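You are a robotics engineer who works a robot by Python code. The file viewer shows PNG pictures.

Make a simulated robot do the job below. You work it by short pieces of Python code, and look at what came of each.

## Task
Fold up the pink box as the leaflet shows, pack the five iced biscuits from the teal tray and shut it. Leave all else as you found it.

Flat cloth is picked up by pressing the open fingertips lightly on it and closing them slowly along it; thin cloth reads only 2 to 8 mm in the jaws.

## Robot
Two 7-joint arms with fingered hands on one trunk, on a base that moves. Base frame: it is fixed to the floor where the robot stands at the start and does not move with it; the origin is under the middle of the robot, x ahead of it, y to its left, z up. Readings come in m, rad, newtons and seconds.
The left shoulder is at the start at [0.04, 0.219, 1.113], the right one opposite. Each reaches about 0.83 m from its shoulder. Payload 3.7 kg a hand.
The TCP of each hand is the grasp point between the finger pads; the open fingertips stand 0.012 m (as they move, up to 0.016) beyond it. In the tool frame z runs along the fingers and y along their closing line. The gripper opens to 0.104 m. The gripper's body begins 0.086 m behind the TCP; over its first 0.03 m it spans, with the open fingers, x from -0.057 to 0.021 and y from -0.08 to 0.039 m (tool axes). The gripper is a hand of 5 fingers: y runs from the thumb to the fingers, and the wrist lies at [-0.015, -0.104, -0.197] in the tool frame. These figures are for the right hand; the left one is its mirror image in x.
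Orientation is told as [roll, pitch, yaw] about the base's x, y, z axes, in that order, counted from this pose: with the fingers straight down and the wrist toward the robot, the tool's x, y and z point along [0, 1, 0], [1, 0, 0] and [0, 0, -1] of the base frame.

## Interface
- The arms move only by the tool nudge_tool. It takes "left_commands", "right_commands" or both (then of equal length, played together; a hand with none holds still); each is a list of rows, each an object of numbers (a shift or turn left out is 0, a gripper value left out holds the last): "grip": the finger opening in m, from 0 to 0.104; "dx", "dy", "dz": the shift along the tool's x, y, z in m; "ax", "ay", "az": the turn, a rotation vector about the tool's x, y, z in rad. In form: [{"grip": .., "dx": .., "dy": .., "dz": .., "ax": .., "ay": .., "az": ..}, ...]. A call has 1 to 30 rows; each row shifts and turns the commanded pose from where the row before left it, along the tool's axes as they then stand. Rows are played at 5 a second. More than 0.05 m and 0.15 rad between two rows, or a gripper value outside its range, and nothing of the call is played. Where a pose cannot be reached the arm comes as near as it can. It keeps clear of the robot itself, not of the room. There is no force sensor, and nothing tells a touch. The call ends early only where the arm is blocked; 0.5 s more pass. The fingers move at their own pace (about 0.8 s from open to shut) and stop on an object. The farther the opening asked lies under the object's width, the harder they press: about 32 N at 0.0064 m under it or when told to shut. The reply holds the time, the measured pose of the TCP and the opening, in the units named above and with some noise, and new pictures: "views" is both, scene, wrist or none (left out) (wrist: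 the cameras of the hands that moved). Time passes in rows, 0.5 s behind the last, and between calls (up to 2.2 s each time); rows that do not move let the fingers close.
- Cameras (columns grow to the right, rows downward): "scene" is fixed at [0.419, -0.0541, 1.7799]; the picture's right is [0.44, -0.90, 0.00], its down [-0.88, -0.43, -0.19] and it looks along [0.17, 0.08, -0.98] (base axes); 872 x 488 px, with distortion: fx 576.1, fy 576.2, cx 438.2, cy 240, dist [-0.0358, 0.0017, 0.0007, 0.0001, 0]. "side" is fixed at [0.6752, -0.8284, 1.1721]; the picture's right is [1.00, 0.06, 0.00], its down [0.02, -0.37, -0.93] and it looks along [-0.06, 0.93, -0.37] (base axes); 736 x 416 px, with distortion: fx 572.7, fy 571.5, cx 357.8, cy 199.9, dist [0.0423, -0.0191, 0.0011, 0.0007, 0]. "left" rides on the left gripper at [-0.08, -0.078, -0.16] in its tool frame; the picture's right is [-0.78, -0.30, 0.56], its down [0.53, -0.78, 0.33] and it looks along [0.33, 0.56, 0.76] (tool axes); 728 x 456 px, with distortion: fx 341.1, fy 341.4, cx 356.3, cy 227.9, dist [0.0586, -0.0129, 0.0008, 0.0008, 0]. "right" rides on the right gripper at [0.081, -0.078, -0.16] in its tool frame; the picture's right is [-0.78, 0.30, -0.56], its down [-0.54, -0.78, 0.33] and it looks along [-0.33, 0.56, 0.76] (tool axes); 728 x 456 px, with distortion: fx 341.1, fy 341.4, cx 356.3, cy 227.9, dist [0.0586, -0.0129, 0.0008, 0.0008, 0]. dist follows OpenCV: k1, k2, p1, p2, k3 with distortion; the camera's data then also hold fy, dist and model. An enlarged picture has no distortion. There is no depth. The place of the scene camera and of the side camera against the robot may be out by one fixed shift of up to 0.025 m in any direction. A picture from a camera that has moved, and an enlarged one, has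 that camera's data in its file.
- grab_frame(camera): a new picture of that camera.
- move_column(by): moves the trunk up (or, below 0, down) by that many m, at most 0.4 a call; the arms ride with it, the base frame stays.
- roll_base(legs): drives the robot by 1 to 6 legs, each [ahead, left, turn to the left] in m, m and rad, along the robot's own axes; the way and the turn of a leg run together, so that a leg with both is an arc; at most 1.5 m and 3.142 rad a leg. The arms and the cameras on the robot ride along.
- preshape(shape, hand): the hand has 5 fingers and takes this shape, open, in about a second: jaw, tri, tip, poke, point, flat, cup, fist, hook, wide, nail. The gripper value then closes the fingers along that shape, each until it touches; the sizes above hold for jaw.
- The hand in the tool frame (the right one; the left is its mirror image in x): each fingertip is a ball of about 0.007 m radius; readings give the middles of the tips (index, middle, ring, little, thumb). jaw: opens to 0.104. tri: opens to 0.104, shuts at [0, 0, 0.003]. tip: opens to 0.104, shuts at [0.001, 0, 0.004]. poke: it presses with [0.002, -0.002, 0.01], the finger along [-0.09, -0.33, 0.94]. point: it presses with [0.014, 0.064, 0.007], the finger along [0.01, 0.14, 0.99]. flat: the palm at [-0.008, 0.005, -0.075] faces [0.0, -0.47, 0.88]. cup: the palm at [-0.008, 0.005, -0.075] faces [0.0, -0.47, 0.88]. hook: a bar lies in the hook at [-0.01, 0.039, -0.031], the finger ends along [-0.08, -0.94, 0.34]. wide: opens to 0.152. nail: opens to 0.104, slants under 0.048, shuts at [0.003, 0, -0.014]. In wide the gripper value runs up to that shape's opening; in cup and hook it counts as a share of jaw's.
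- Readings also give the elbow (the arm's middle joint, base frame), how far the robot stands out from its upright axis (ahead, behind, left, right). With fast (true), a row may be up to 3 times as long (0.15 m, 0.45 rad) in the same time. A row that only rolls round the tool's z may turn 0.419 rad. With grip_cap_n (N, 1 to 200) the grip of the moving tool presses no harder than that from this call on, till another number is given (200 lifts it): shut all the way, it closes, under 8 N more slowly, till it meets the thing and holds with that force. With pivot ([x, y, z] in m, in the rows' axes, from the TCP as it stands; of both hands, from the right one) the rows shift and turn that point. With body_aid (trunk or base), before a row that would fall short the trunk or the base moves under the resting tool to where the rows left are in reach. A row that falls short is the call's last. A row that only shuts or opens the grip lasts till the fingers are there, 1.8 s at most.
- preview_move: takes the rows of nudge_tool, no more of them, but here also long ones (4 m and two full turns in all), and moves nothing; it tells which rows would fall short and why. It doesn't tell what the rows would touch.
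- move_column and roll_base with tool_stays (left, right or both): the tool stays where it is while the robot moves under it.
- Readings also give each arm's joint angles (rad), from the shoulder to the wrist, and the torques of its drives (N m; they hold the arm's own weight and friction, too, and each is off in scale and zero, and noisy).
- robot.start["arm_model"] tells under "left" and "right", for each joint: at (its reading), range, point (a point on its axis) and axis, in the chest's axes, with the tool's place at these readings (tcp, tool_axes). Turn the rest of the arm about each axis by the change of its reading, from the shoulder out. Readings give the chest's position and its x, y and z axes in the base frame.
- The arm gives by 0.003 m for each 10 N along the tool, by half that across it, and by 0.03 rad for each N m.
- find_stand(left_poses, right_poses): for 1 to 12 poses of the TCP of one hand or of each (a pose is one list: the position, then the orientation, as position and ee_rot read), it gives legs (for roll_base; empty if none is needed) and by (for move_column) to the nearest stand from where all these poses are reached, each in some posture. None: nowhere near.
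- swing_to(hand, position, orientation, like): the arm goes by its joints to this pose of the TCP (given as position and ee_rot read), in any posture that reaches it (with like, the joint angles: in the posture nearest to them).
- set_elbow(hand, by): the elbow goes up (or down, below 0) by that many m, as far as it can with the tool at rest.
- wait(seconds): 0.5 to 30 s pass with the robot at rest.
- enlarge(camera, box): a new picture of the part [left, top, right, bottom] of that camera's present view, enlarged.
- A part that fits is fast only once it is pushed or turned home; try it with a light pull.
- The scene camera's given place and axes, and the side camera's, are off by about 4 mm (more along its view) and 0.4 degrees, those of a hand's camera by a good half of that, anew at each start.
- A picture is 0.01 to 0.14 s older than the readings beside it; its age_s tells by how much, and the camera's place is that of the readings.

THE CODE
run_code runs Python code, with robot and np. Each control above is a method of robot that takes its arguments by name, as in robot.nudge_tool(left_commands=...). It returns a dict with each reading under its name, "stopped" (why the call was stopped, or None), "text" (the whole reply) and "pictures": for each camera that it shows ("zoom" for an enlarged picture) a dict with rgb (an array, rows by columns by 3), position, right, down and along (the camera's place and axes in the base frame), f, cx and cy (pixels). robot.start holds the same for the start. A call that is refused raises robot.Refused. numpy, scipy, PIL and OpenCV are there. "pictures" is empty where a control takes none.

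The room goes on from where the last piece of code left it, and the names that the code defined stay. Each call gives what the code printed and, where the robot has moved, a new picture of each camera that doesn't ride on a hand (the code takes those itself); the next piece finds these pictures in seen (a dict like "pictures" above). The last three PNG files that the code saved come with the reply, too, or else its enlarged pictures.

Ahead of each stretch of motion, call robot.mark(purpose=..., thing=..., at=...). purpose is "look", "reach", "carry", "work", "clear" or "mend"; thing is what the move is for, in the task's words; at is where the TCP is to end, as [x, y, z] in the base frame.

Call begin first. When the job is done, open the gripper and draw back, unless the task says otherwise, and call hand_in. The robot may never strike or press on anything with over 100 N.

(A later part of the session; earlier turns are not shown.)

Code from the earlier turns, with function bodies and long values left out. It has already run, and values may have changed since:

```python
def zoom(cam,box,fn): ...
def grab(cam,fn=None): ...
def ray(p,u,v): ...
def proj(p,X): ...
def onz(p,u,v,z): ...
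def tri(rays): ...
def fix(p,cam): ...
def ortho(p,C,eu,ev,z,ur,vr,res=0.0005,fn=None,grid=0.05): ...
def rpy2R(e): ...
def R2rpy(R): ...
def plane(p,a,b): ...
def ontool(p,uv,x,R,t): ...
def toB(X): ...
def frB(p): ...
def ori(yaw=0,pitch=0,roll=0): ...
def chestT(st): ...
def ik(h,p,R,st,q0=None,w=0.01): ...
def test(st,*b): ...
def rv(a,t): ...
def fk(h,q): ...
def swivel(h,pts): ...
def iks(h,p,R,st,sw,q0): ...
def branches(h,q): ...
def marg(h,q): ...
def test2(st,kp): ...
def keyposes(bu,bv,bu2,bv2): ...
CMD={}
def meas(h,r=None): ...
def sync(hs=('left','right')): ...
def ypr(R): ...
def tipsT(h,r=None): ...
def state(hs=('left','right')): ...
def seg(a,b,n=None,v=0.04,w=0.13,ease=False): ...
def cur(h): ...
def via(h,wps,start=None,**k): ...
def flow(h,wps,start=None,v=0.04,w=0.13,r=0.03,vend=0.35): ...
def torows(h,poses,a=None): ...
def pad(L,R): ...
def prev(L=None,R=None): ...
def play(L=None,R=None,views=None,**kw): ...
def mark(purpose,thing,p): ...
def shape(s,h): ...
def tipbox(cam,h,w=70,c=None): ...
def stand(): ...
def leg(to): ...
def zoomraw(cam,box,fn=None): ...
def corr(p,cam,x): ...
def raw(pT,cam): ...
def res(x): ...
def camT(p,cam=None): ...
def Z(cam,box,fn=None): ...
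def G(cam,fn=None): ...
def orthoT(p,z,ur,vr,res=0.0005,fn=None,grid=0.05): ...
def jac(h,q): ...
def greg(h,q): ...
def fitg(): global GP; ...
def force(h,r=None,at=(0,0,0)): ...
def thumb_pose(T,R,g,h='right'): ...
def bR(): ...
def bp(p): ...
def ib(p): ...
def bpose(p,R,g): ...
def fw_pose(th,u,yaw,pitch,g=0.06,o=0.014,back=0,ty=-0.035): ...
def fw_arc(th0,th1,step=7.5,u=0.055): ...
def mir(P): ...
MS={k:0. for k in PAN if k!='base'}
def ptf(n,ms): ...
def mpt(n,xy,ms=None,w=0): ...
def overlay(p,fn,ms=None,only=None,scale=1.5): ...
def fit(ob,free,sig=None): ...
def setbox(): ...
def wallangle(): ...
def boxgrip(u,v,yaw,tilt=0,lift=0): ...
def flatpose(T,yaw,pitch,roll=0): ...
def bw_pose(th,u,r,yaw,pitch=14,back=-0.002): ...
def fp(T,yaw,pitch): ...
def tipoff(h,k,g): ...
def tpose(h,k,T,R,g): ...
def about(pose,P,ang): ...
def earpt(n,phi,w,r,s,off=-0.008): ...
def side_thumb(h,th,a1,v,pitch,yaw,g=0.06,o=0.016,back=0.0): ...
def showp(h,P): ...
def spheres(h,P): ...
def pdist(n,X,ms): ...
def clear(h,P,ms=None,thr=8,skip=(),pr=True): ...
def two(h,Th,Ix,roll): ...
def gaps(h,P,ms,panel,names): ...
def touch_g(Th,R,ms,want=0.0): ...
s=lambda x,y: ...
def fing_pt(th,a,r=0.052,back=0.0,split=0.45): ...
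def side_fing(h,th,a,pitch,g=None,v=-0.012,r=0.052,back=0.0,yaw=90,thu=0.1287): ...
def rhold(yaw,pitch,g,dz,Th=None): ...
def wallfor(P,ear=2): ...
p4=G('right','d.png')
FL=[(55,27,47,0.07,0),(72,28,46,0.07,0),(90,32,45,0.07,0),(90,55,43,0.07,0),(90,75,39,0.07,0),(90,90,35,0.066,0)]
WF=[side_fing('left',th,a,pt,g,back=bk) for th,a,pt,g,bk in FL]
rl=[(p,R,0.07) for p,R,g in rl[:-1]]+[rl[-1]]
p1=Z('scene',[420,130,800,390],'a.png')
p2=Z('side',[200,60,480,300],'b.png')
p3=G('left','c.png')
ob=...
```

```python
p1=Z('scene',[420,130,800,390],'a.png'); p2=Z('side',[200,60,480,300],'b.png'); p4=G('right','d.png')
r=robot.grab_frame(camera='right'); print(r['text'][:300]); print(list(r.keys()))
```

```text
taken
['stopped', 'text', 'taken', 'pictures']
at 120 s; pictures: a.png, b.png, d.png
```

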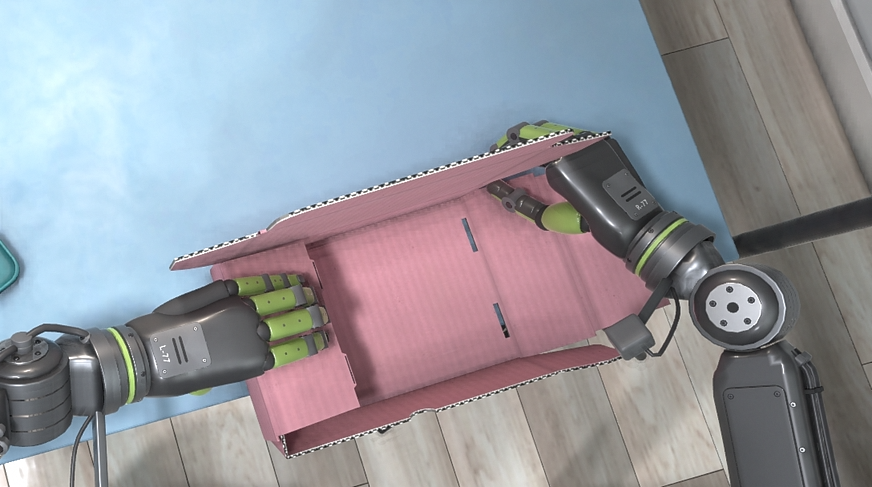

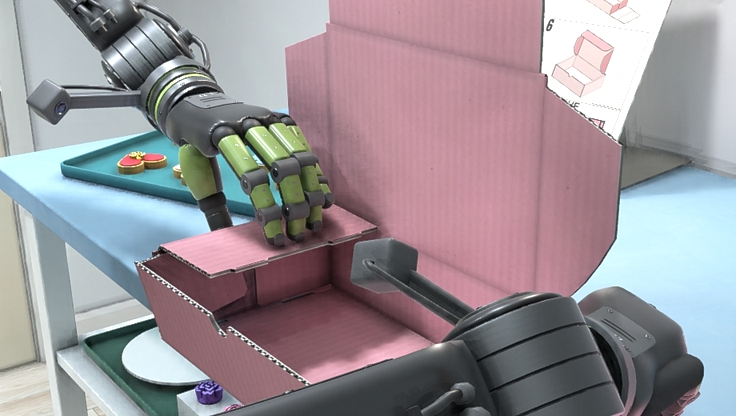

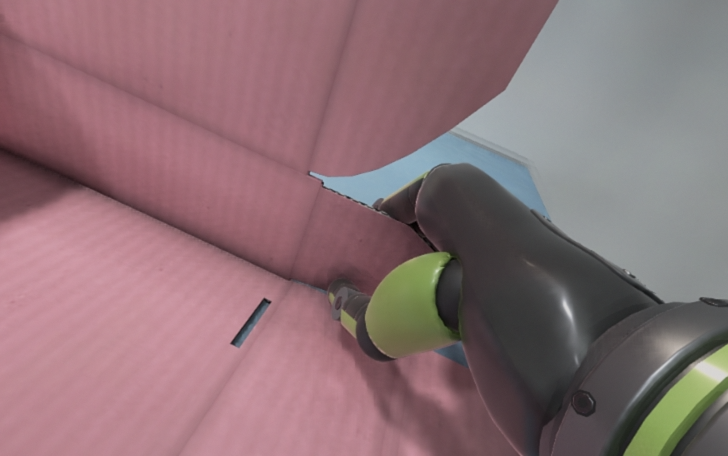

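```python
ob=[(p1,(469,235),'base',(114,40),1.5),(p1,(501,320),'base',(114,-40),1.5),
    (p1,(287,456),'front',(-117.5,-145)),(p1,(172,262),'flapL',(-169,267),0),(p1,(610,134),'flapR',(169,267),0),
    (p2,(621,146),'flapR',(169,267),0),(p2,(286,47),'flapL',(-169,267),1.5),(p4,(309,172),'lid',(109,146),1.5),(p4,(251,322),'base',(114,40),1.5),(p4,(322,181),'back',(117.5,145),1.5)]
fit(ob,['u','v','yaw','front','back','lid']); setbox()
overlay(p2,'a.png')
```

```text
{'u': -71.7, 'v': -112.2, 'yaw': 1.1, 'front': 75.8, 'back': 90.0, 'lid': 2.7} res mm [1.8 0.6 2.3 1.2 1.4 1.8 3.3 1.9 1.6 0.9]
at 120 s; pictures: a.png
```

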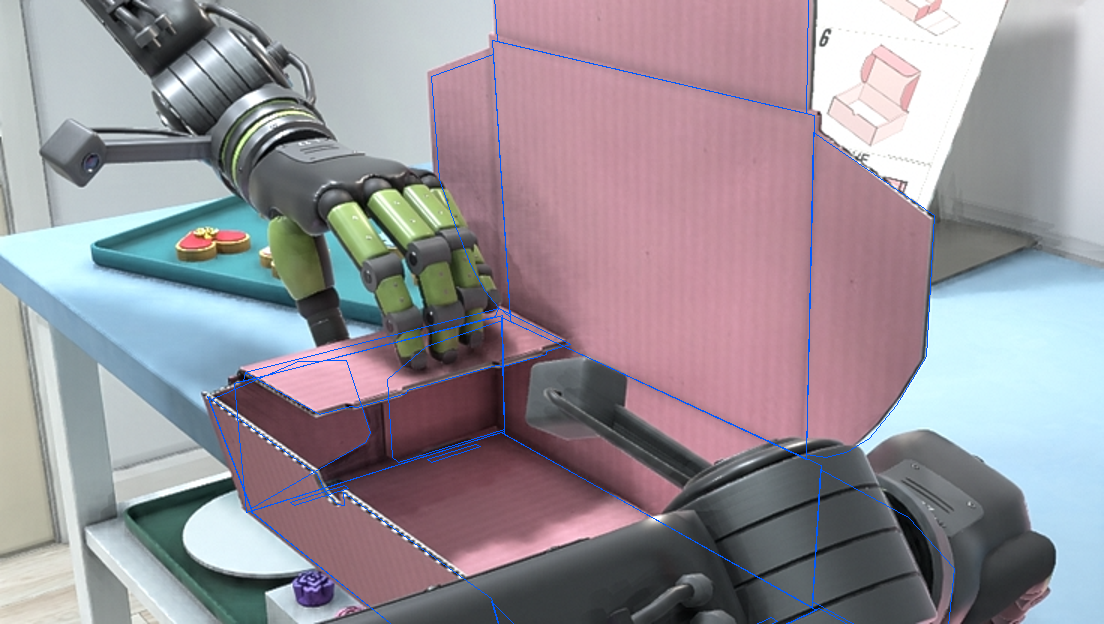

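```python
FL=[(90,101,29),(90,112,23),(90,123,17),(90,134,12),(90,145,8),(90,155,5)]
rl=[side_fing('left',th,a,pt,None,v=-0.011,r=0.053) for th,a,pt in FL]
for P in rl: print('g %.3f'%P[2],end=' '); showp('left',P)
c=cur('right'); rr=[(c[0],c[1],0.017)]*len(rl)
r=play(L=rl,R=rr); state(); print(force('right',at=tipoff('right','thumb',0.012)),force('left'))
p1=Z('scene',[420,130,800,390],'a.png')
p2=Z('side',[200,60,480,300],'b.png'); p3=G('left','c.png')
print(np.round([ib(t) for t in tipsT('left')],4))
```

```text
g 0.063 tcp [-97.  -5.  58.] thumb [-130.   -5.   37.] index [-62. -11.  73.] little [-67.  38.  89.] wrist [-284.   10.  180.]
g 0.058 tcp [-97.  -5.  52.] thumb [-129.   -5.   35.] index [-63. -11.  63.] little [-66.  38.  78.] wrist [-270.   10.  193.]
g 0.052 tcp [-98.  -5.  47.] thumb [-129.   -5.   34.] index [-66. -11.  52.] little [-68.  37.  69.] wrist [-256.   10.  205.]
g 0.045 tcp [-100.   -5.   41.] thumb [-129.   -5.   32.] index [-70. -11.  43.] little [-71.  37.  59.] wrist [-243.   10.  212.]
g 0.038 tcp [-103.   -5.   35.] thumb [-129.   -5.   28.] index [-77. -11.  35.] little [-76.  38.  51.] wrist [-234.   10.  216.]
g 0.031 tcp [-107.   -5.   30.] thumb [-129.   -5.   25.] index [-84. -11.  28.] little [-83.  38.  44.] wrist [-227.   10.  218.]
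t 121.5 stopped None base [-0.2505 -0.5479] hd -15.7 chest z 1.2118
left p [-0.1681 -0.1216  0.8721] ypr [-89.3   8.4   0.8] dev mm [10.1 -2.4 20.3] deg 3.48 grip 0.0605 jaw
   q [1.791, 0.478, -2.449, 1.817, 0.621, 0.03, 0.935] tq [-0.85, -0.07, -10.72, 0.04, -0.47, -3.99, -0.27] elb [-0.5049 -0.1439  1.2646]
   tips [[-6.7, 42.4, 2.8], [10.8, 43.0, 3.0], [26.7, 38.1, -0.9], [42.4, 36.1, -11.1], [0.0, -33.5, 3.7]]
right p [ 0.0778 -0.0319  0.8316] ypr [15.3 26.2 19.8] dev mm [ 2.5 -3.6  1. ] deg 0.32 grip 0.0176 jaw
   q [0.405, 0.429, -0.267, 1.302, 1.326, -0.754, -0.569] tq [9.27, 4.04, 2.51, 4.14, 0.0, 0.17, -0.13] elb [ 0.1269 -0.4761  0.9521]
   tips [[5.3, 12.0, 1.4], [-11.8, 9.8, 0.6], [-27.4, 12.6, -0.7], [-41.7, 14.6, -11.3], [1.9, -4.0, -1.6]]
[-0.1 -0.1  4.9] [ 6.7 -1.2 39.1]
[[-0.0543 -0.0146  0.0539]
 [-0.0535  0.0029  0.054 ]
 [-0.0588  0.0188  0.0574]
 [-0.0622  0.0343  0.0674]
 [-0.1292 -0.0072  0.0421]]
at 122 s; pictures: scene, side, a.png, b.png, c.png
```

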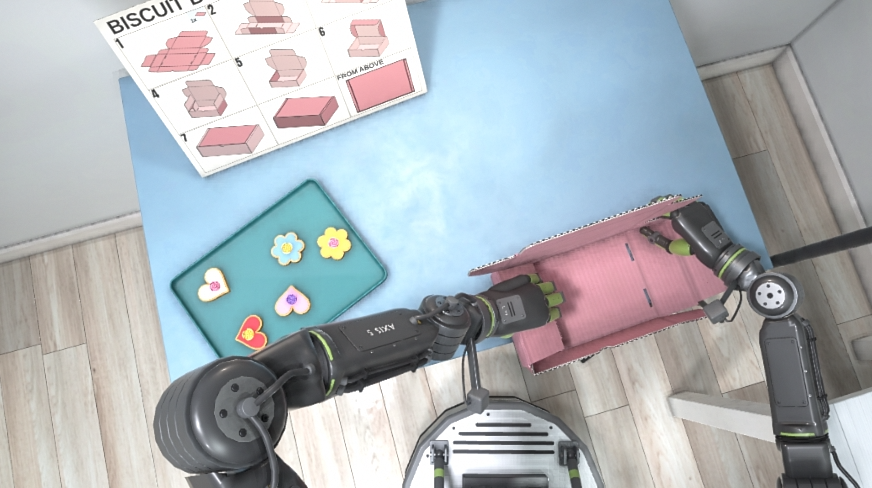

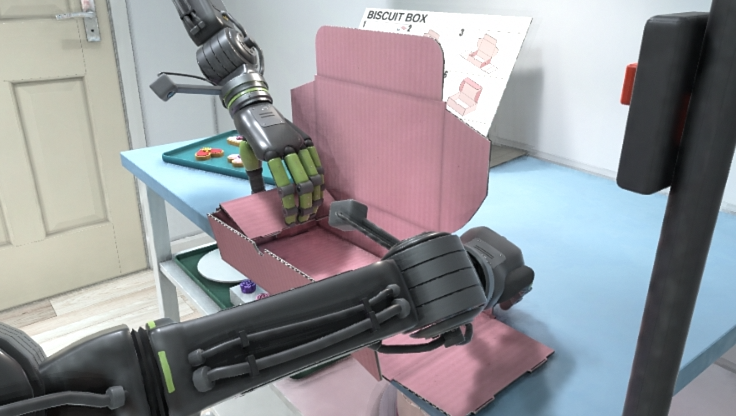

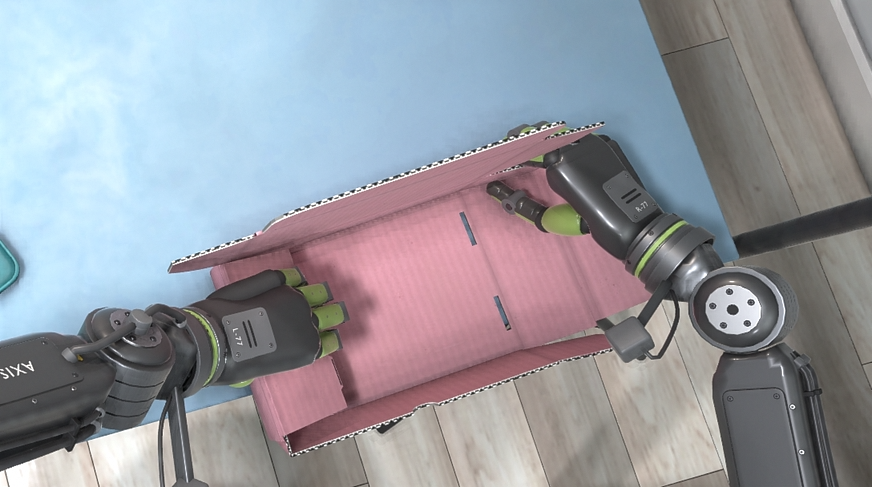

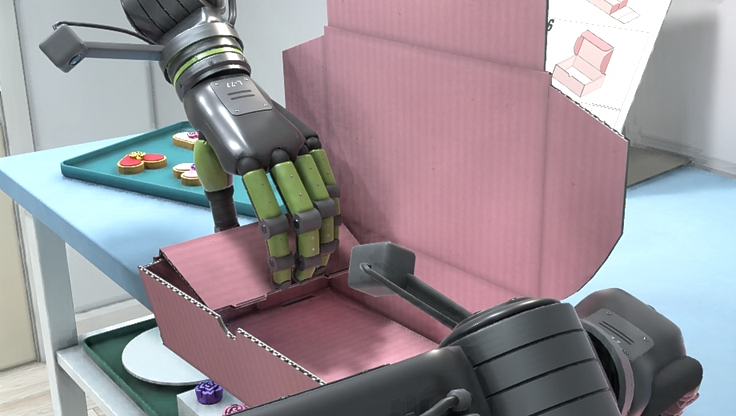

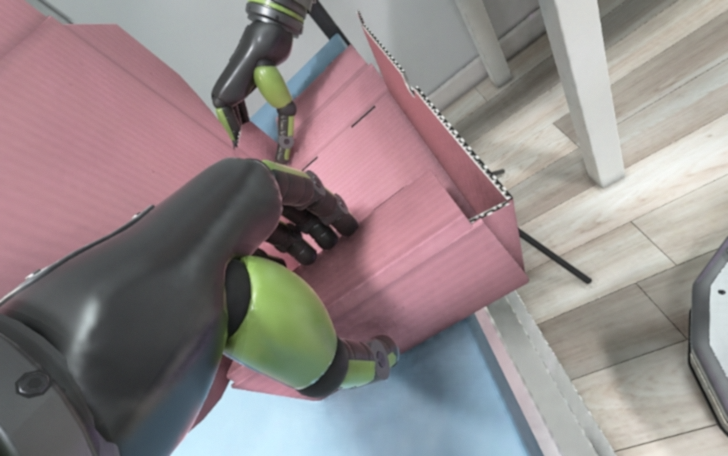

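```python
p5=Z('side',[235,150,375,250],'a.png')
p6=Z('scene',[480,250,600,385],'b.png')
p7=Z('left',[400,150,560,310],'c.png')
```

```text
at 125 s; pictures: a.png, b.png, c.png
```

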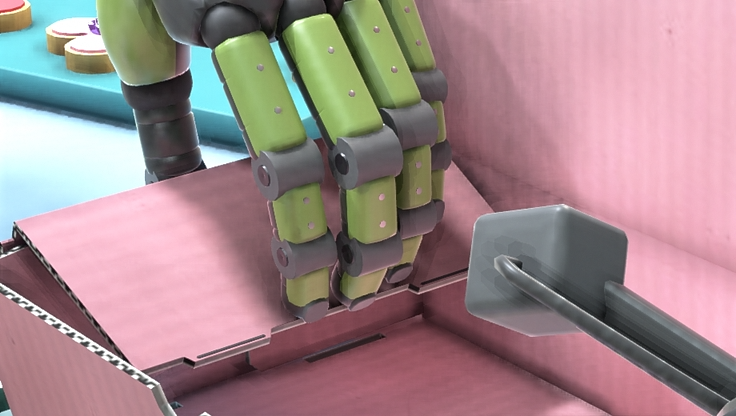

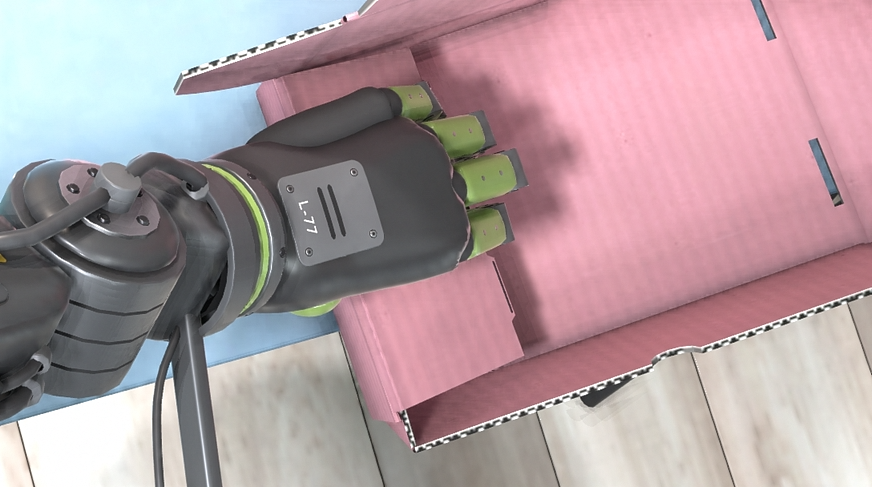

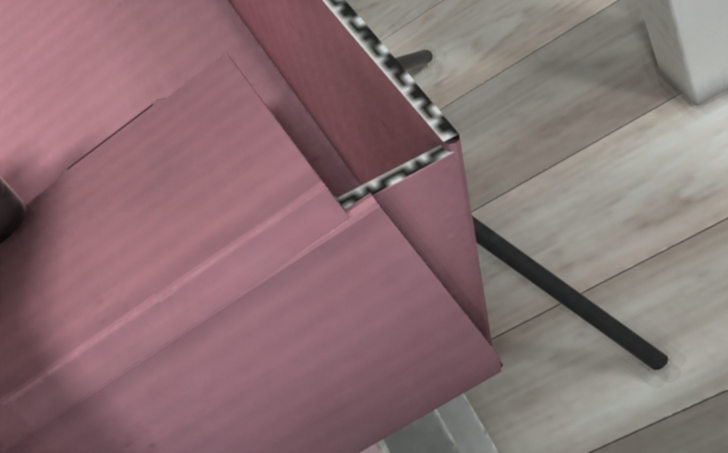

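```python
p1=Z('scene',[420,130,800,390],'a.png'); p2=Z('side',[200,60,480,300],'b.png'); p3=G('left','c.png')
MS.update(spineL=20,innerL=100)
ob=[(p1,(467,228),'base',(114,40),1.5),(p1,(502,312),'base',(114,-40),1.5),
    (p6,(415,447),'front',(-117.5,-145)),(p6,(178,86),'flapL',(-169,267),0),(p6,(523,355),'innerL',(-263,-70.5),-1.5),(p6,(411,48),'innerL',(-263,70.5),-1.5),
    (p5,(14,224),'innerL',(-195.5,-73.5),-1.5),(p5,(140,368),'innerL',(-263,-70.5),-1.5),(p5,(345,347),'base',(-114,40),1.5),
    (p7,(230,54),'innerL',(-263,-70.5),-1.5),(p7,(346,214),'innerL',(-195.5,-73.5),-1.5),(p7,(372,195),'sideL',(-189,-78),-1.5),(p7,(502,367),'sideL',(-120,-78),-1.5),(p7,(453,137),'front',(-117.5,-145))]
fit(ob,['u','v','z','rx','ry','yaw','sideL','spineL','innerL','front','back'])
overlay(p7,'a.png',only=['earFL','front','sideL','spineL','innerL']); overlay(p6,'c.png',only=['earFL','front','sideL','spineL','innerL','base'])
```

```text
{'u': -70.3, 'v': -109.9, 'z': 1.2, 'rx': -0.4, 'ry': -0.3, 'yaw': 3.7, 'sideL': 94.5, 'spineL': -67.0, 'innerL': 173.9, 'front': 78.1, 'back': 90.1} res mm [1.3 1.1 0.6 1.5 0.3 2.1 0.7 1.  0.6 0.2 0.6 1.2 3.4 1.4]
at 128 s; pictures: b.png, a.png, c.png
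```

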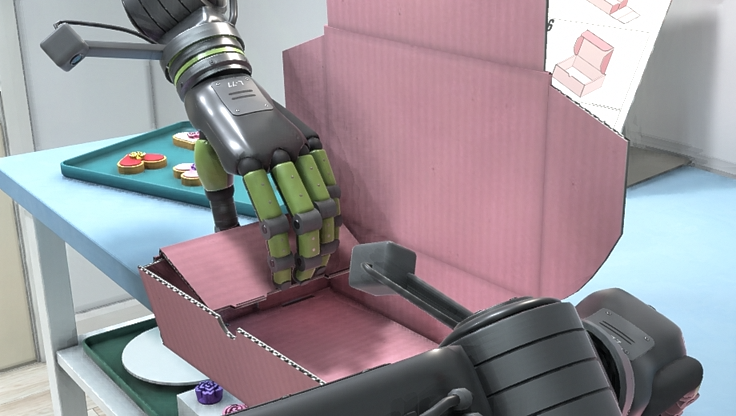

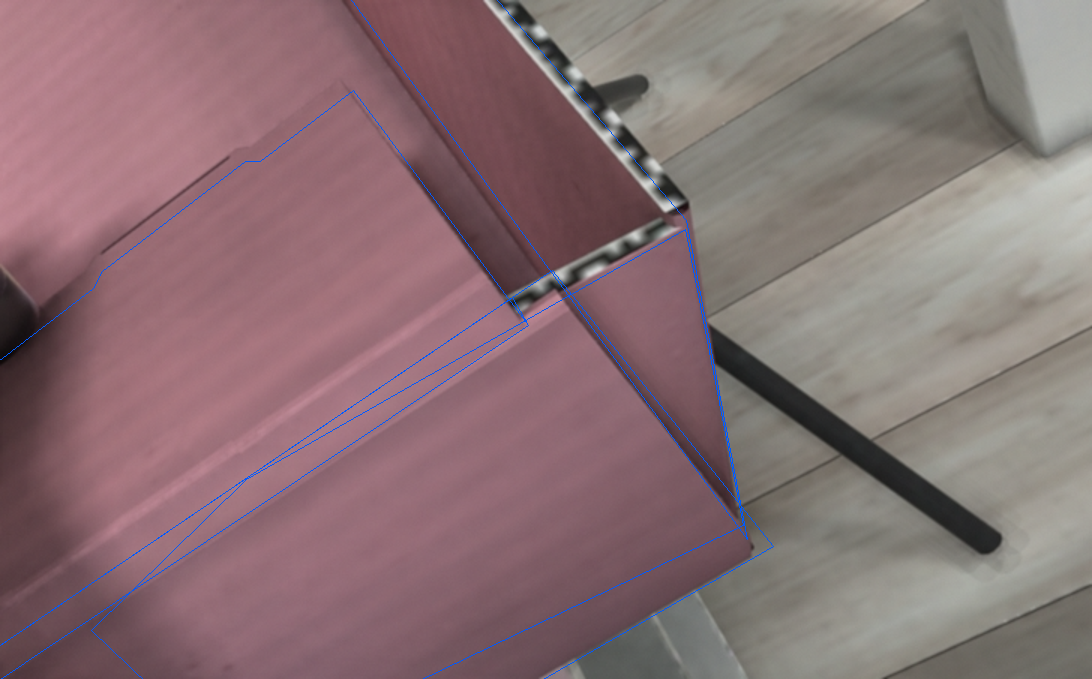

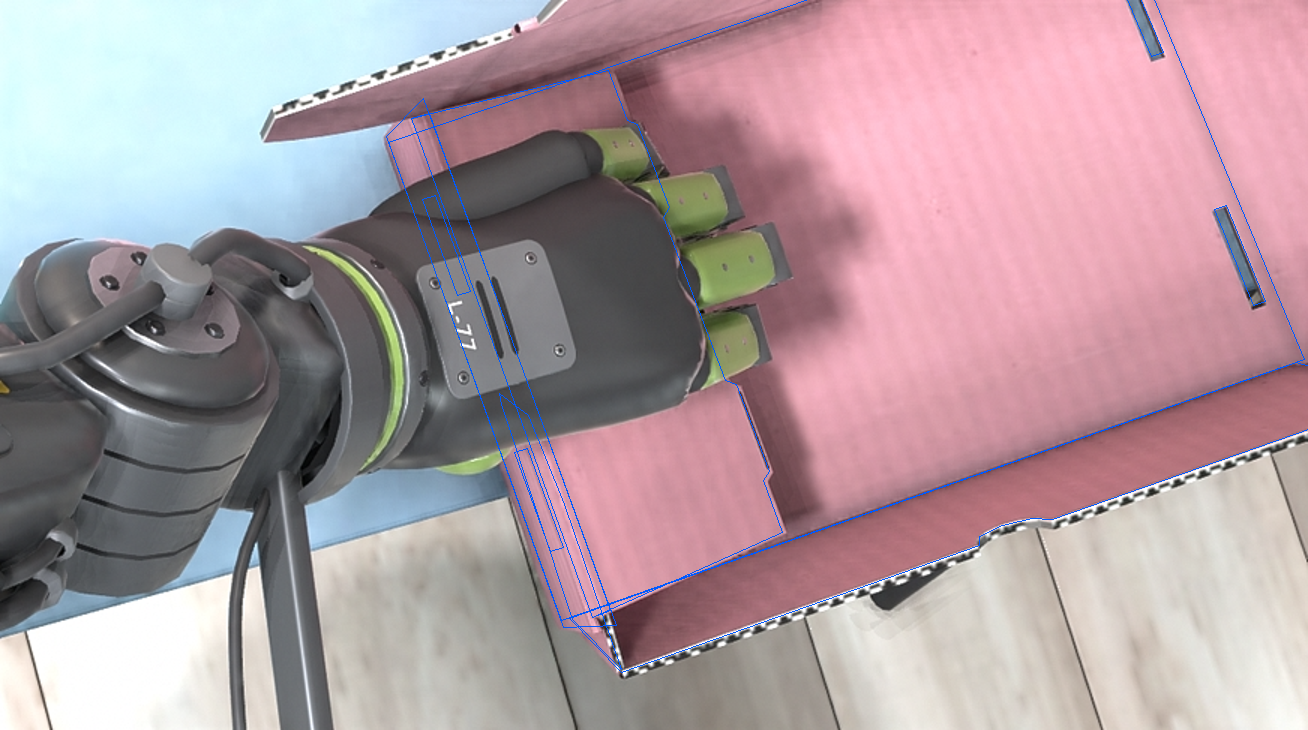

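```python
MS.update(spineL=20,innerL=92,z=0,rx=0,ry=0,lid=0)
ob2=[o for o in ob if not (o[2]=='innerL' and o[3][0]==-195.5)]+[(p2,(628,141),'flapR',(169,267),0),(p2,(283,52),'flapL',(-169,267),1.5)]
fit(ob2,['u','v','yaw','sideL','spineL','innerL','front','back']); setbox()
print(np.round([ib(t) for t in tipsT('right')],4))
pm,Rm=meas('right'); print(ib(pm),ypr(bR().T@Rm), ib(CMD['right'][0]))
for g in (0.022,0.026):
  for pt in (26,30,33,36,39):
    P=tpose('right','thumb',[0.150,0.0675,0.0105],ori(12,pt,20),g); ms=wallfor(P)
    print('g',g,'pitch',pt,'wall',ms['back'],gaps('right',P,ms,'earBR',['middle','ring','thumb','palm']),[x for x in clear('right',P,ms,thr=10,pr=False) if 'thumb1' not in x and 'earBR' not in x]); showp('right',P)
```

```text
{'u': -70.2, 'v': -109.8, 'yaw': 3.5, 'sideL': 93.7, 'spineL': -39.9, 'innerL': 149.1, 'front': 78.0, 'back': 91.6} res mm [1.  0.3 0.6 3.  0.6 1.5 0.6 1.1 0.4 0.8 3.5 1.9 2.4 2.3]
[[0.1466 0.0792 0.0157]
 [0.1627 0.0802 0.0097]
 [0.1775 0.0853 0.0066]
 [0.1947 0.0859 0.0116]
 [0.1515 0.0642 0.0104]]
[0.1524 0.0688 0.0101] [11.8 26.2 19.8] [0.1502 0.0726 0.0091]
g 0.022 pitch 26 wall 71.5 {'middle': np.float64(3.9), 'ring': np.float64(8.7), 'thumb': np.float64(0.8), 'palm': np.float64(27.6)} []
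tcp [150.  83.  21.] thumb [150.  67.  10.] index [143. 100.  27.] little [193. 106.  25.] wrist [246. -81. 139.]
g 0.022 pitch 30 wall 75.0 {'middle': np.float64(4.6), 'ring': np.float64(8.8), 'thumb': np.float64(0.4), 'palm': np.float64(28.2)} []
tcp [151.  82.  22.] thumb [150.  67.  11.] index [144.  99.  29.] little [194. 104.  27.] wrist [244. -91. 128.]
g 0.022 pitch 33 wall 77.5 {'middle': np.float64(5.1), 'ring': np.float64(8.4), 'thumb': np.float64(0.1), 'palm': np.float64(28.8)} []
tcp [151.  82.  22.] thumb [150.  68.  11.] index [144.  98.  30.] little [195. 102.  28.] wrist [242. -98. 119.]
g 0.022 pitch 36 wall 80.0 {'middle': np.float64(5.2), 'ring': np.float64(8.1), 'thumb': np.float64(-0.2), 'palm': np.float64(29.3)} []
tcp [152.  81.  23.] thumb [150.  68.  11.] index [145.  97.  32.] little [196. 101.  29.] wrist [ 240. -104.  110.]
g 0.022 pitch 39 wall 82.5 {'middle': np.float64(5.0), 'ring': np.float64(7.8), 'thumb': np.float64(-0.6), 'palm': np.float64(29.8)} []
tcp [152.  81.  24.] thumb [150.  67.  11.] index [146.  96.  33.] little [197.  99.  30.] wrist [ 238. -111.  101.]
g 0.026 pitch 26 wall 69.5 {'middle': np.float64(5.4), 'ring': np.float64(9.8), 'thumb': np.float64(1.0), 'palm': np.float64(28.8)} []
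tcp [150.  85.  21.] thumb [150.  68.  11.] index [142. 104.  28.] little [193. 110.  26.] wrist [246. -79. 140.]
g 0.026 pitch 30 wall 72.5 {'middle': np.float64(5.4), 'ring': np.float64(9.2), 'thumb': np.float64(0.7), 'palm': np.float64(29.7)} []
tcp [151.  84.  22.] thumb [150.  68.  10.] index [144. 103.  31.] little [194. 108.  29.] wrist [244. -89. 129.]
g 0.026 pitch 33 wall 75.0 {'middle': np.float64(5.2), 'ring': np.float64(8.9), 'thumb': np.float64(0.4), 'palm': np.float64(30.2)} []
tcp [151.  84.  23.] thumb [150.  68.  11.] index [144. 102.  33.] little [195. 106.  30.] wrist [242. -96. 120.]
g 0.026 pitch 36 wall 77.5 {'middle': np.float64(5.1), 'ring': np.float64(8.7), 'thumb': np.float64(0.1), 'palm': np.float64(30.7)} []
tcp [152.  83.  24.] thumb [150.  67.  10.] index [145. 101.  34.] little [196. 104.  31.] wrist [ 240. -103.  111.]
g 0.026 pitch 39 wall 79.5 {'middle': np.float64(4.5), 'ring': np.float64(8.0), 'thumb': np.float64(-0.2), 'palm': np.float64(31.5)} []
tcp [152.  82.  25.] thumb [150.  67.  10.] index [146. 100.  36.] little [197. 102.  33.] wrist [ 238. -109.  102.]
at 128 s; pictures: none, as the robot has not moved
```

```python
MS.update(spineL=35,innerL=75)
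rl=flow('left',[side_fing('left',90,122,12,0.062,v=-0.011,r=0.058),side_fing('left',90,97,26,0.066,v=-0.011,r=0.053)],v=0.015,r=0.005)
rl=[(p,R,0.066) for p,R,g in rl]
c=cur('right'); tp=np.array([0.0019,-0.004,-0.0016]); Tp=c[0]+c[1]@tp
R2=bR()@ori(11.8,19,14); P2=(Tp-R2@tp-[0,0,0.002],R2,0.017)
ms=dict(MS); ms['back']=85; clear('right',(P2[0],P2[1],0.004),ms,thr=10)
rr=[c]*(len(rl)-1)+seg(c,P2,n=3)
for P in rl: showp('left',P)
mark('mend','pink box: free the left inner wall from the back wall',rl[-1][0])
r=play(L=rl,R=rr); state(); print(force('right',at=tipoff('right','thumb',0.012)),force('left'))
p1=Z('scene',[420,130,800,390],'a.png')
p2=Z('side',[200,60,480,300],'b.png'); p6=Z('scene',[480,250,600,385],'c.png')
print(np.round([ib(t) for t in tipsT('left')],4))
```

```text
earBR:index3 -6, flapR:palm 8, sideR:thumb1 -8, spineR:littleTip 10, table:thumb1 -6
tcp [-104.   -4.   37.] thumb [-144.   -3.   29.] index [-64. -11.  39.] little [-63.  38.  55.] wrist [-235.   14.  218.]
tcp [-99.  -5.  48.] thumb [-138.   -5.   36.] index [-59. -11.  53.] little [-60.  38.  69.] wrist [-245.   10.  216.]
tcp [-100.   -5.   55.] thumb [-137.   -5.   39.] index [-60. -11.  64.] little [-63.  38.  80.] wrist [-262.   10.  207.]
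tcp [-100.   -5.   60.] thumb [-136.   -5.   41.] index [-61. -11.  72.] little [-65.  37.  88.] wrist [-273.   10.  200.]
tcp [-100.   -5.   63.] thumb [-135.   -5.   43.] index [-62. -11.  77.] little [-66.  38.  93.] wrist [-280.   10.  195.]
t 130.0 stopped None base [-0.2505 -0.5479] hd -15.6 chest z 1.2126
left p [-0.1691 -0.1228  0.8853] ypr [-86.4  25.6   0.1] dev mm [ 0.4 -1.9  0.7] deg 0.44 grip 0.0669 jaw
   q [1.433, 0.791, -2.061, 1.861, 0.471, 0.072, 0.773] tq [12.44, 0.78, 4.61, 2.09, 0.04, 0.76, 0.01] elb [-0.5953 -0.1689  1.1718]
   tips [[-6.1, 40.5, 4.5], [11.7, 39.7, 4.0], [27.3, 40.6, 0.2], [42.7, 43.3, -12.0], [0.3, -40.3, 3.1]]
right p [ 0.0784 -0.0286  0.8293] ypr [15.2 19.4 14.2] dev mm [ 3.2 -0.3  1. ] deg 0.52 grip 0.0159 jaw
   q [0.459, 0.457, -0.346, 1.347, 1.14, -0.813, -0.417] tq [8.96, 3.32, 1.61, 3.14, -0.26, -0.08, -0.18] elb [ 0.1369 -0.4667  0.9612]
   tips [[5.3, 12.0, 1.4], [-11.6, 10.5, 2.0], [-27.4, 12.6, -0.7], [-41.7, 14.6, -11.3], [2.0, -2.1, -2.1]]
[ 0.6 -1.2  8.5] [0.6 0.8 1. ]
[[-0.0611 -0.013   0.0772]
 [-0.0621  0.0048  0.0774]
 [-0.0629  0.0204  0.0812]
 [-0.0658  0.0358  0.0934]
 [-0.1346 -0.0067  0.0436]]
at 130 s; pictures: scene, side, a.png, b.png, c.png
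```

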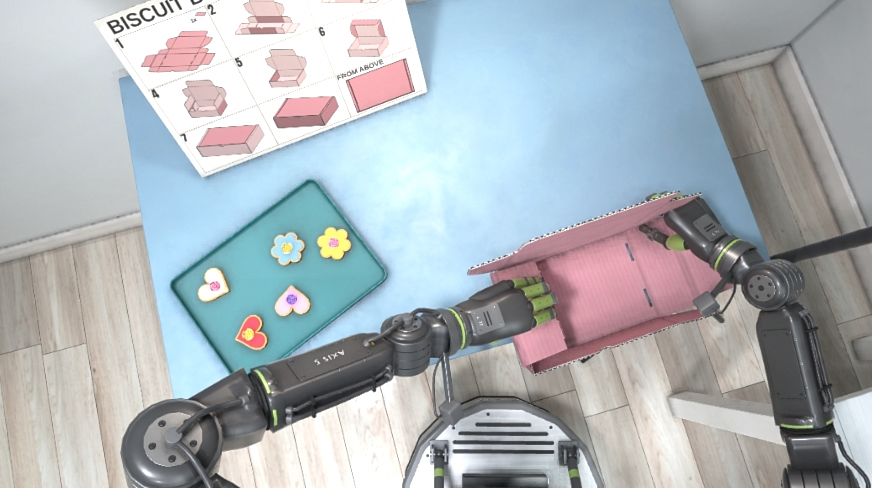

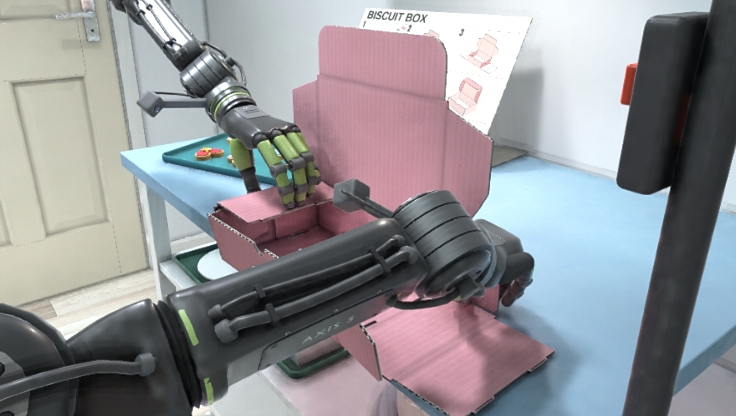

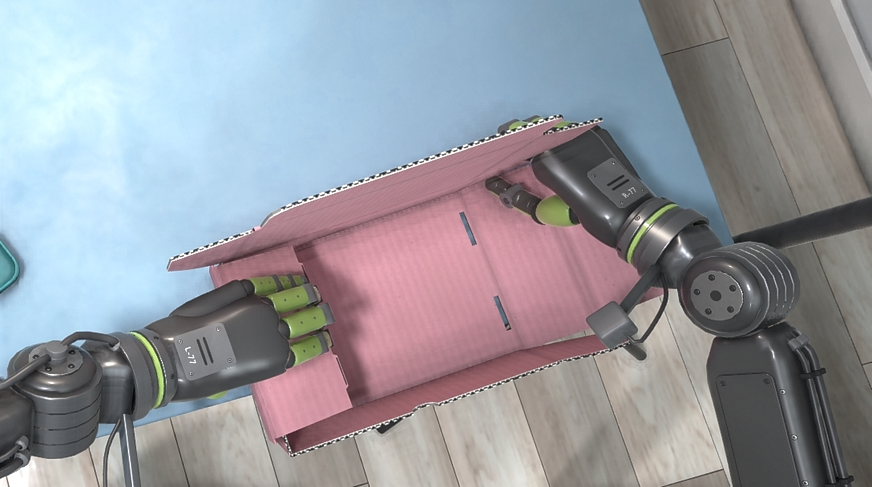

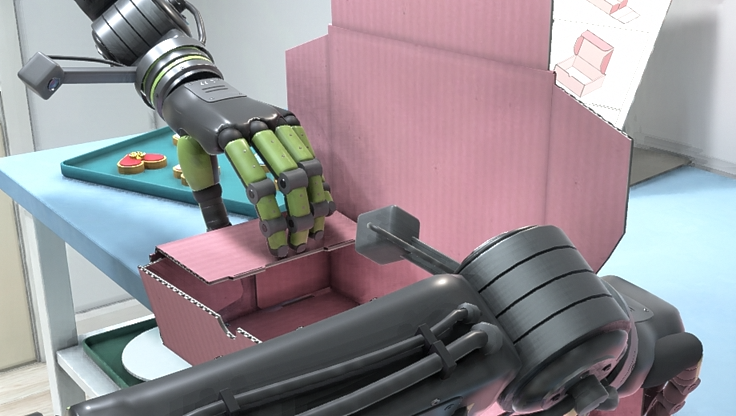

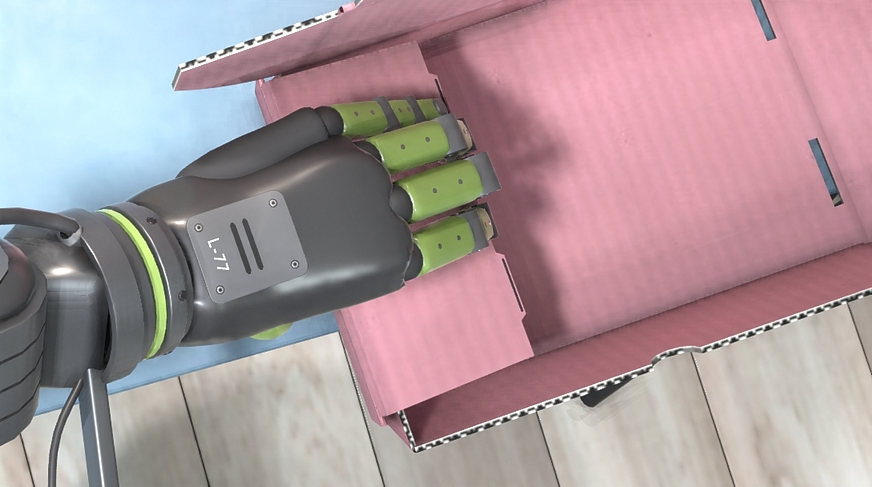

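```python
p8=Z('scene',[478,255,548,295],'a.png')
p9=Z('side',[300,150,370,210],'b.png')
p4=G('right','c.png')
print(proj(p8,[bp([-0.117,0.076,0.07]),bp([-0.109,0.076,0.07])]), ib(p8['position']))
```

```text
[[240.2413 178.363 ]
 [299.5427 158.3915]] [-0.2426 -0.012   0.9517]
at 130 s; pictures: a.png, b.png, c.png
```

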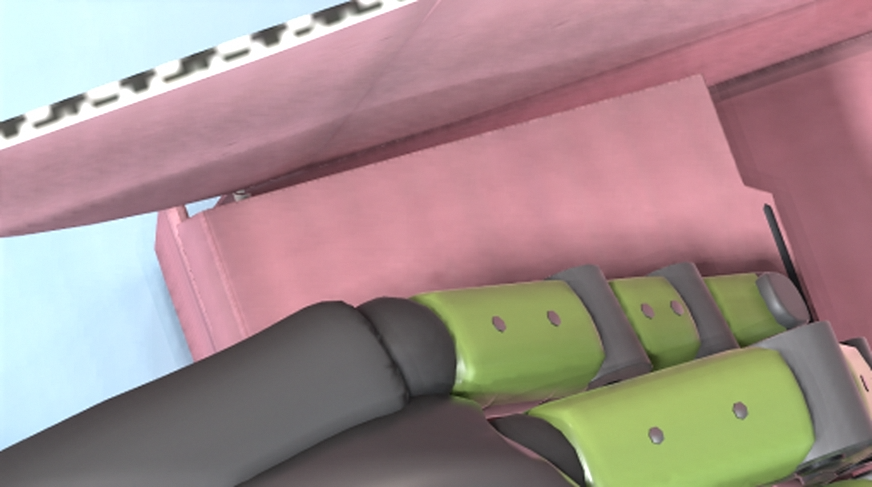

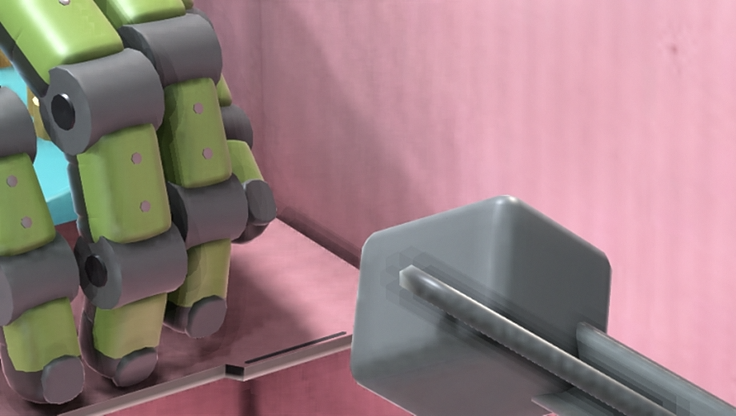

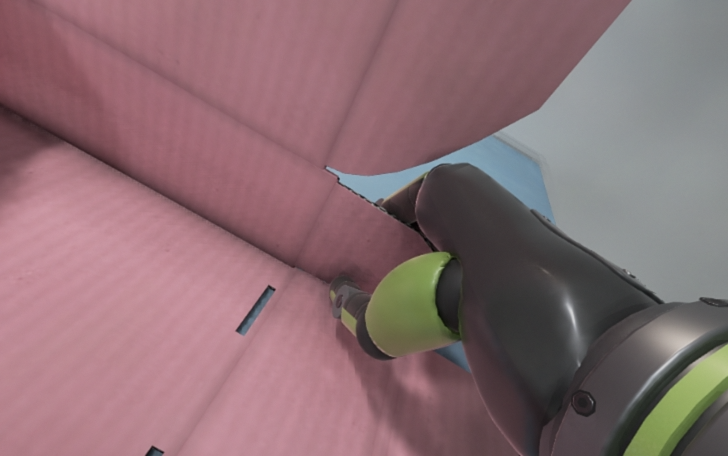

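```python
c=cur('right'); Tp=c[0]+c[1]@tp
R2=bR()@ori(10,13.5,13); P2=(Tp-R2@tp,R2,0.017)
ms=wallfor((P2[0],P2[1],0.004)); print(ms['back']); clear('right',(P2[0],P2[1],0.004),ms,thr=10)
rr=seg(c,P2,n=2)
FL=[(90,106,23,0.066),(90,116,19,0.060),(90,126,15,0.054),(90,134,12,0.048)]
rl=[cur('left')]*2+[side_fing('left',th,a,pt,g,v=-0.011,r=0.051) for th,a,pt,g in FL]
for P in rl[2:]: showp('left',P)
mark('work','pink box: left inner wall over',side_fing('left',90,180,0)[0])
r=play(L=rl,R=rr); state(); print(force('right',at=tipoff('right','thumb',0.012)),force('left'))
p1=Z('scene',[420,130,800,390],'a.png')
p2=Z('side',[200,60,480,300],'b.png'); p6=Z('scene',[480,250,600,385],'c.png')
print(np.round([ib(t) for t in tipsT('left')],4))
```

```text
99.5
    earBR:indexTip -2, flapR:palm 3, sideR:thumb1 -8, spineR:littleTip 10, innerR:littleTip 10, table:thumb1 -6
tcp [-102.   -5.   57.] thumb [-138.   -5.   38.] index [-64. -11.  69.] little [-68.  37.  85.] wrist [-275.   10.  198.]
tcp [-102.   -5.   51.] thumb [-136.   -5.   36.] index [-65. -11.  60.] little [-68.  37.  76.] wrist [-264.   10.  204.]
tcp [-102.   -5.   46.] thumb [-135.   -5.   34.] index [-68. -11.  51.] little [-70.  38.  67.] wrist [-254.   10.  209.]
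tcp [-103.   -5.   42.] thumb [-133.   -5.   32.] index [-72. -11.  44.] little [-72.  37.  61.] wrist [-246.   10.  213.]
t 131.8 stopped None base [-0.2505 -0.5479] hd -15.6 chest z 1.2126
left p [-0.1701 -0.1234  0.8647] ypr [-86.4  11.8   0.1] dev mm [ 2.8 -2.4  1.4] deg 0.22 grip 0.0491 jaw
   q [1.67, 0.586, -2.33, 1.841, 0.574, -0.03, 0.895] tq [14.18, 0.04, 3.39, 0.79, 0.02, 0.35, 0.0] elb [-0.5368 -0.1487  1.2259]
   tips [[-6.1, 33.6, 4.2], [10.5, 33.7, 4.1], [26.8, 29.7, -0.1], [42.4, 32.5, -12.2], [-0.6, -29.0, 3.1]]
right p [ 0.0774 -0.0292  0.8313] ypr [13.4 14.1 13. ] dev mm [ 2.1 -0.9  3.4] deg 0.58 grip 0.0167 jaw
   q [0.508, 0.459, -0.387, 1.353, 1.031, -0.888, -0.297] tq [7.92, 4.11, 1.77, 2.13, -0.42, -0.41, -0.11] elb [ 0.1373 -0.456   0.9712]
   tips [[5.1, 11.4, 2.0], [-11.6, 10.5, 2.0], [-27.4, 12.6, -0.7], [-41.7, 14.6, -11.3], [1.9, -3.4, -0.6]]
[-0.1  1.   9. ] [2.7 0.6 0.8]
[[-0.0668 -0.0136  0.046 ]
 [-0.0667  0.003   0.0461]
 [-0.0715  0.0193  0.0494]
 [-0.0713  0.0349  0.0618]
 [-0.1283 -0.0082  0.0342]]
at 132 s; pictures: scene, side, a.png, b.png, c.png
```

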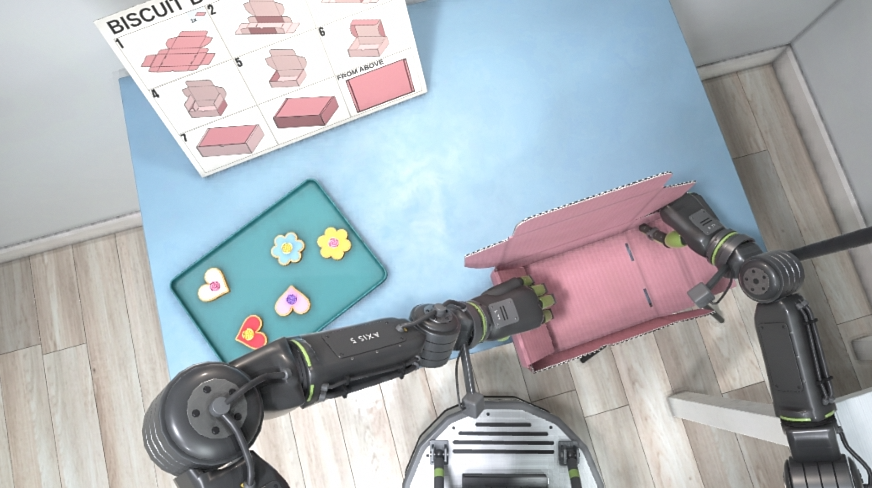

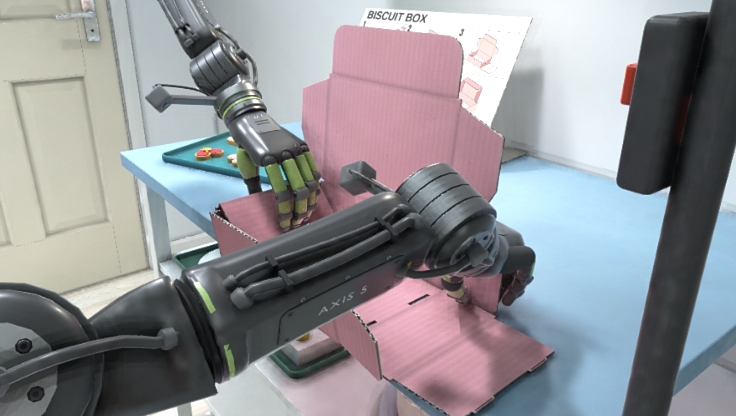

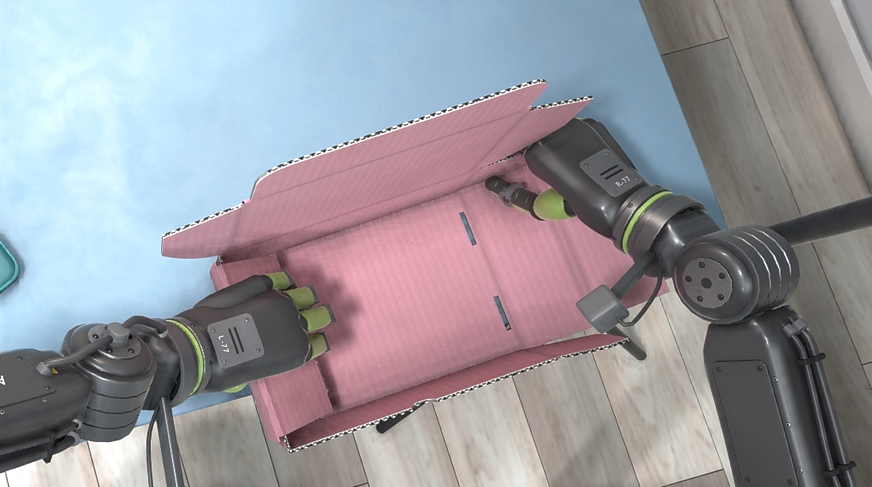

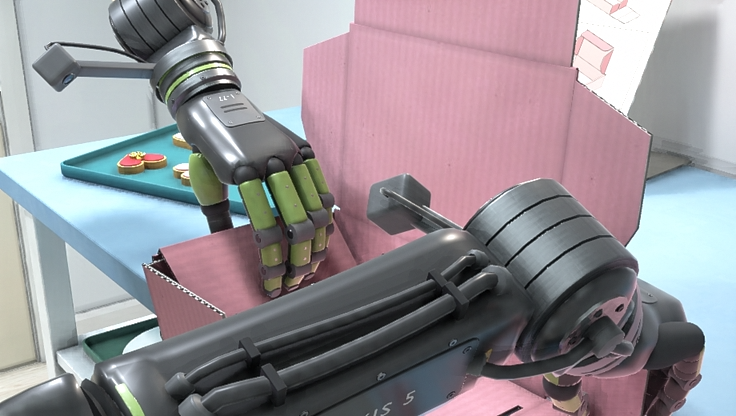

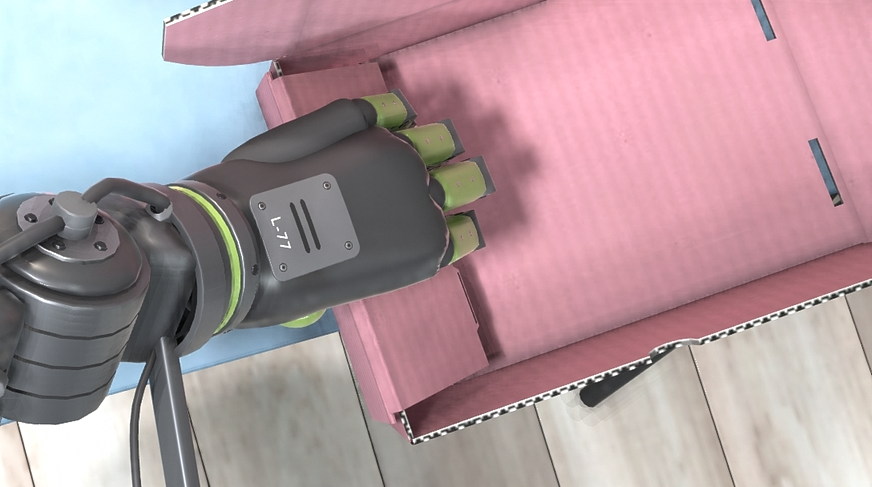

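```python
FL=[(90,143,9),(90,152,6),(90,160,4),(90,167,2),(90,174,1),(90,180,0)]
rl=[side_fing('left',th,a,pt,None,v=-0.010,r=0.049,thu=0.1305) for th,a,pt in FL]
rl+=[(rl[-1][0],rl[-1][1],0.0)]
for P in rl: print('g %.3f'%P[2],end=' '); showp('left',P)
r=play(L=rl); state(); print(force('right',at=tipoff('right','thumb',0.012)),force('left')); print(r['text'][:300])
p1=Z('scene',[420,130,800,390],'a.png')
p3=G('left','b.png'); p6=Z('scene',[480,250,600,385],'c.png')
print(np.round([ib(t) for t in tipsT('left')],4))
```

```text
g 0.039 tcp [-105.   -4.   39.] thumb [-131.   -4.   32.] index [-78. -10.  39.] little [-78.  39.  56.] wrist [-238.   11.  217.]
g 0.033 tcp [-107.   -4.   35.] thumb [-131.   -4.   30.] index [-83. -10.  34.] little [-82.  38.  50.] wrist [-231.   11.  220.]
g 0.027 tcp [-110.   -4.   32.] thumb [-131.   -4.   27.] index [-89. -10.  29.] little [-87.  38.  46.] wrist [-228.   11.  221.]
g 0.022 tcp [-113.   -4.   30.] thumb [-131.   -4.   26.] index [-94. -10.  26.] little [-92.  39.  42.] wrist [-223.   11.  223.]
g 0.016 tcp [-115.   -4.   28.] thumb [-131.   -4.   24.] index [-100.  -10.   24.] little [-98.  38.  40.] wrist [-223.   11.  223.]
g 0.011 tcp [-118.   -4.   27.] thumb [-130.   -4.   24.] index [-105.  -10.   23.] little [-102.   39.   39.] wrist [-222.   11.  224.]
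g 0.000 tcp [-118.   -4.   27.] thumb [-125.   -4.   24.] index [-110.  -10.   23.] little [-108.   39.   39.] wrist [-222.   11.  224.]
t 134.4 stopped None base [-0.2504 -0.5478] hd -15.7 chest z 1.2128
left p [-0.1784 -0.122   0.8572] ypr [-87.    1.3   0.6] dev mm [ 9.1 -1.1  9.2] deg 1.47 grip 0.0357 jaw
   q [1.848, 0.374, -2.539, 1.82, 0.695, -0.023, 0.99] tq [6.83, 1.73, -4.88, 0.66, -0.13, -1.77, -0.12] elb [-0.4766 -0.1408  1.2784]
   tips [[-5.6, 25.7, 3.2], [11.2, 28.6, 3.6], [28.4, 24.3, 0.1], [43.4, 23.0, -11.8], [0.0, -19.9, 1.5]]
right p [ 0.0769 -0.0287  0.8335] ypr [13.4 14.2 13. ] dev mm [ 1.6 -0.3  5.6] deg 0.70 grip 0.014 jaw
   q [0.513, 0.457, -0.389, 1.347, 1.035, -0.89, -0.298] tq [7.56, 4.41, 1.68, 1.05, -0.69, -0.53, -0.17] elb [ 0.1407 -0.4547  0.9712]
   tips [[6.3, 14.3, 3.9], [-10.5, 13.7, 4.2], [-28.0, 11.7, 0.6], [-41.7, 12.1, -12.3], [2.4, -3.8, -0.3]]
[-0.8  0.7 10.8] [10.2  0.7 16.3]
time_s: 134.4
left_position: [0.5048, -0.1431, 0.8572]
left_ee_rot: [0.01, -0.022, -0.801]
left_grip_width: 0.0357
left_shape: jaw
left_fingertips: [[-0.0056, 0.0257, 0.0032], [0.0112, 0.0286, 0.0036], [0.0284, 0.0243, 0.0001], [0.0434, 0.023, -0.0118], [0.0, -0.0199, 0.0015]]
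left_joint angles: [1.
[[-0.083  -0.0114  0.033 ]
 [-0.08    0.0054  0.0328]
 [-0.0842  0.0226  0.0364]
 [-0.0857  0.0375  0.0484]
 [-0.1286 -0.0054  0.0338]]
at 134 s; pictures: scene, side, a.png, b.png, c.png
```

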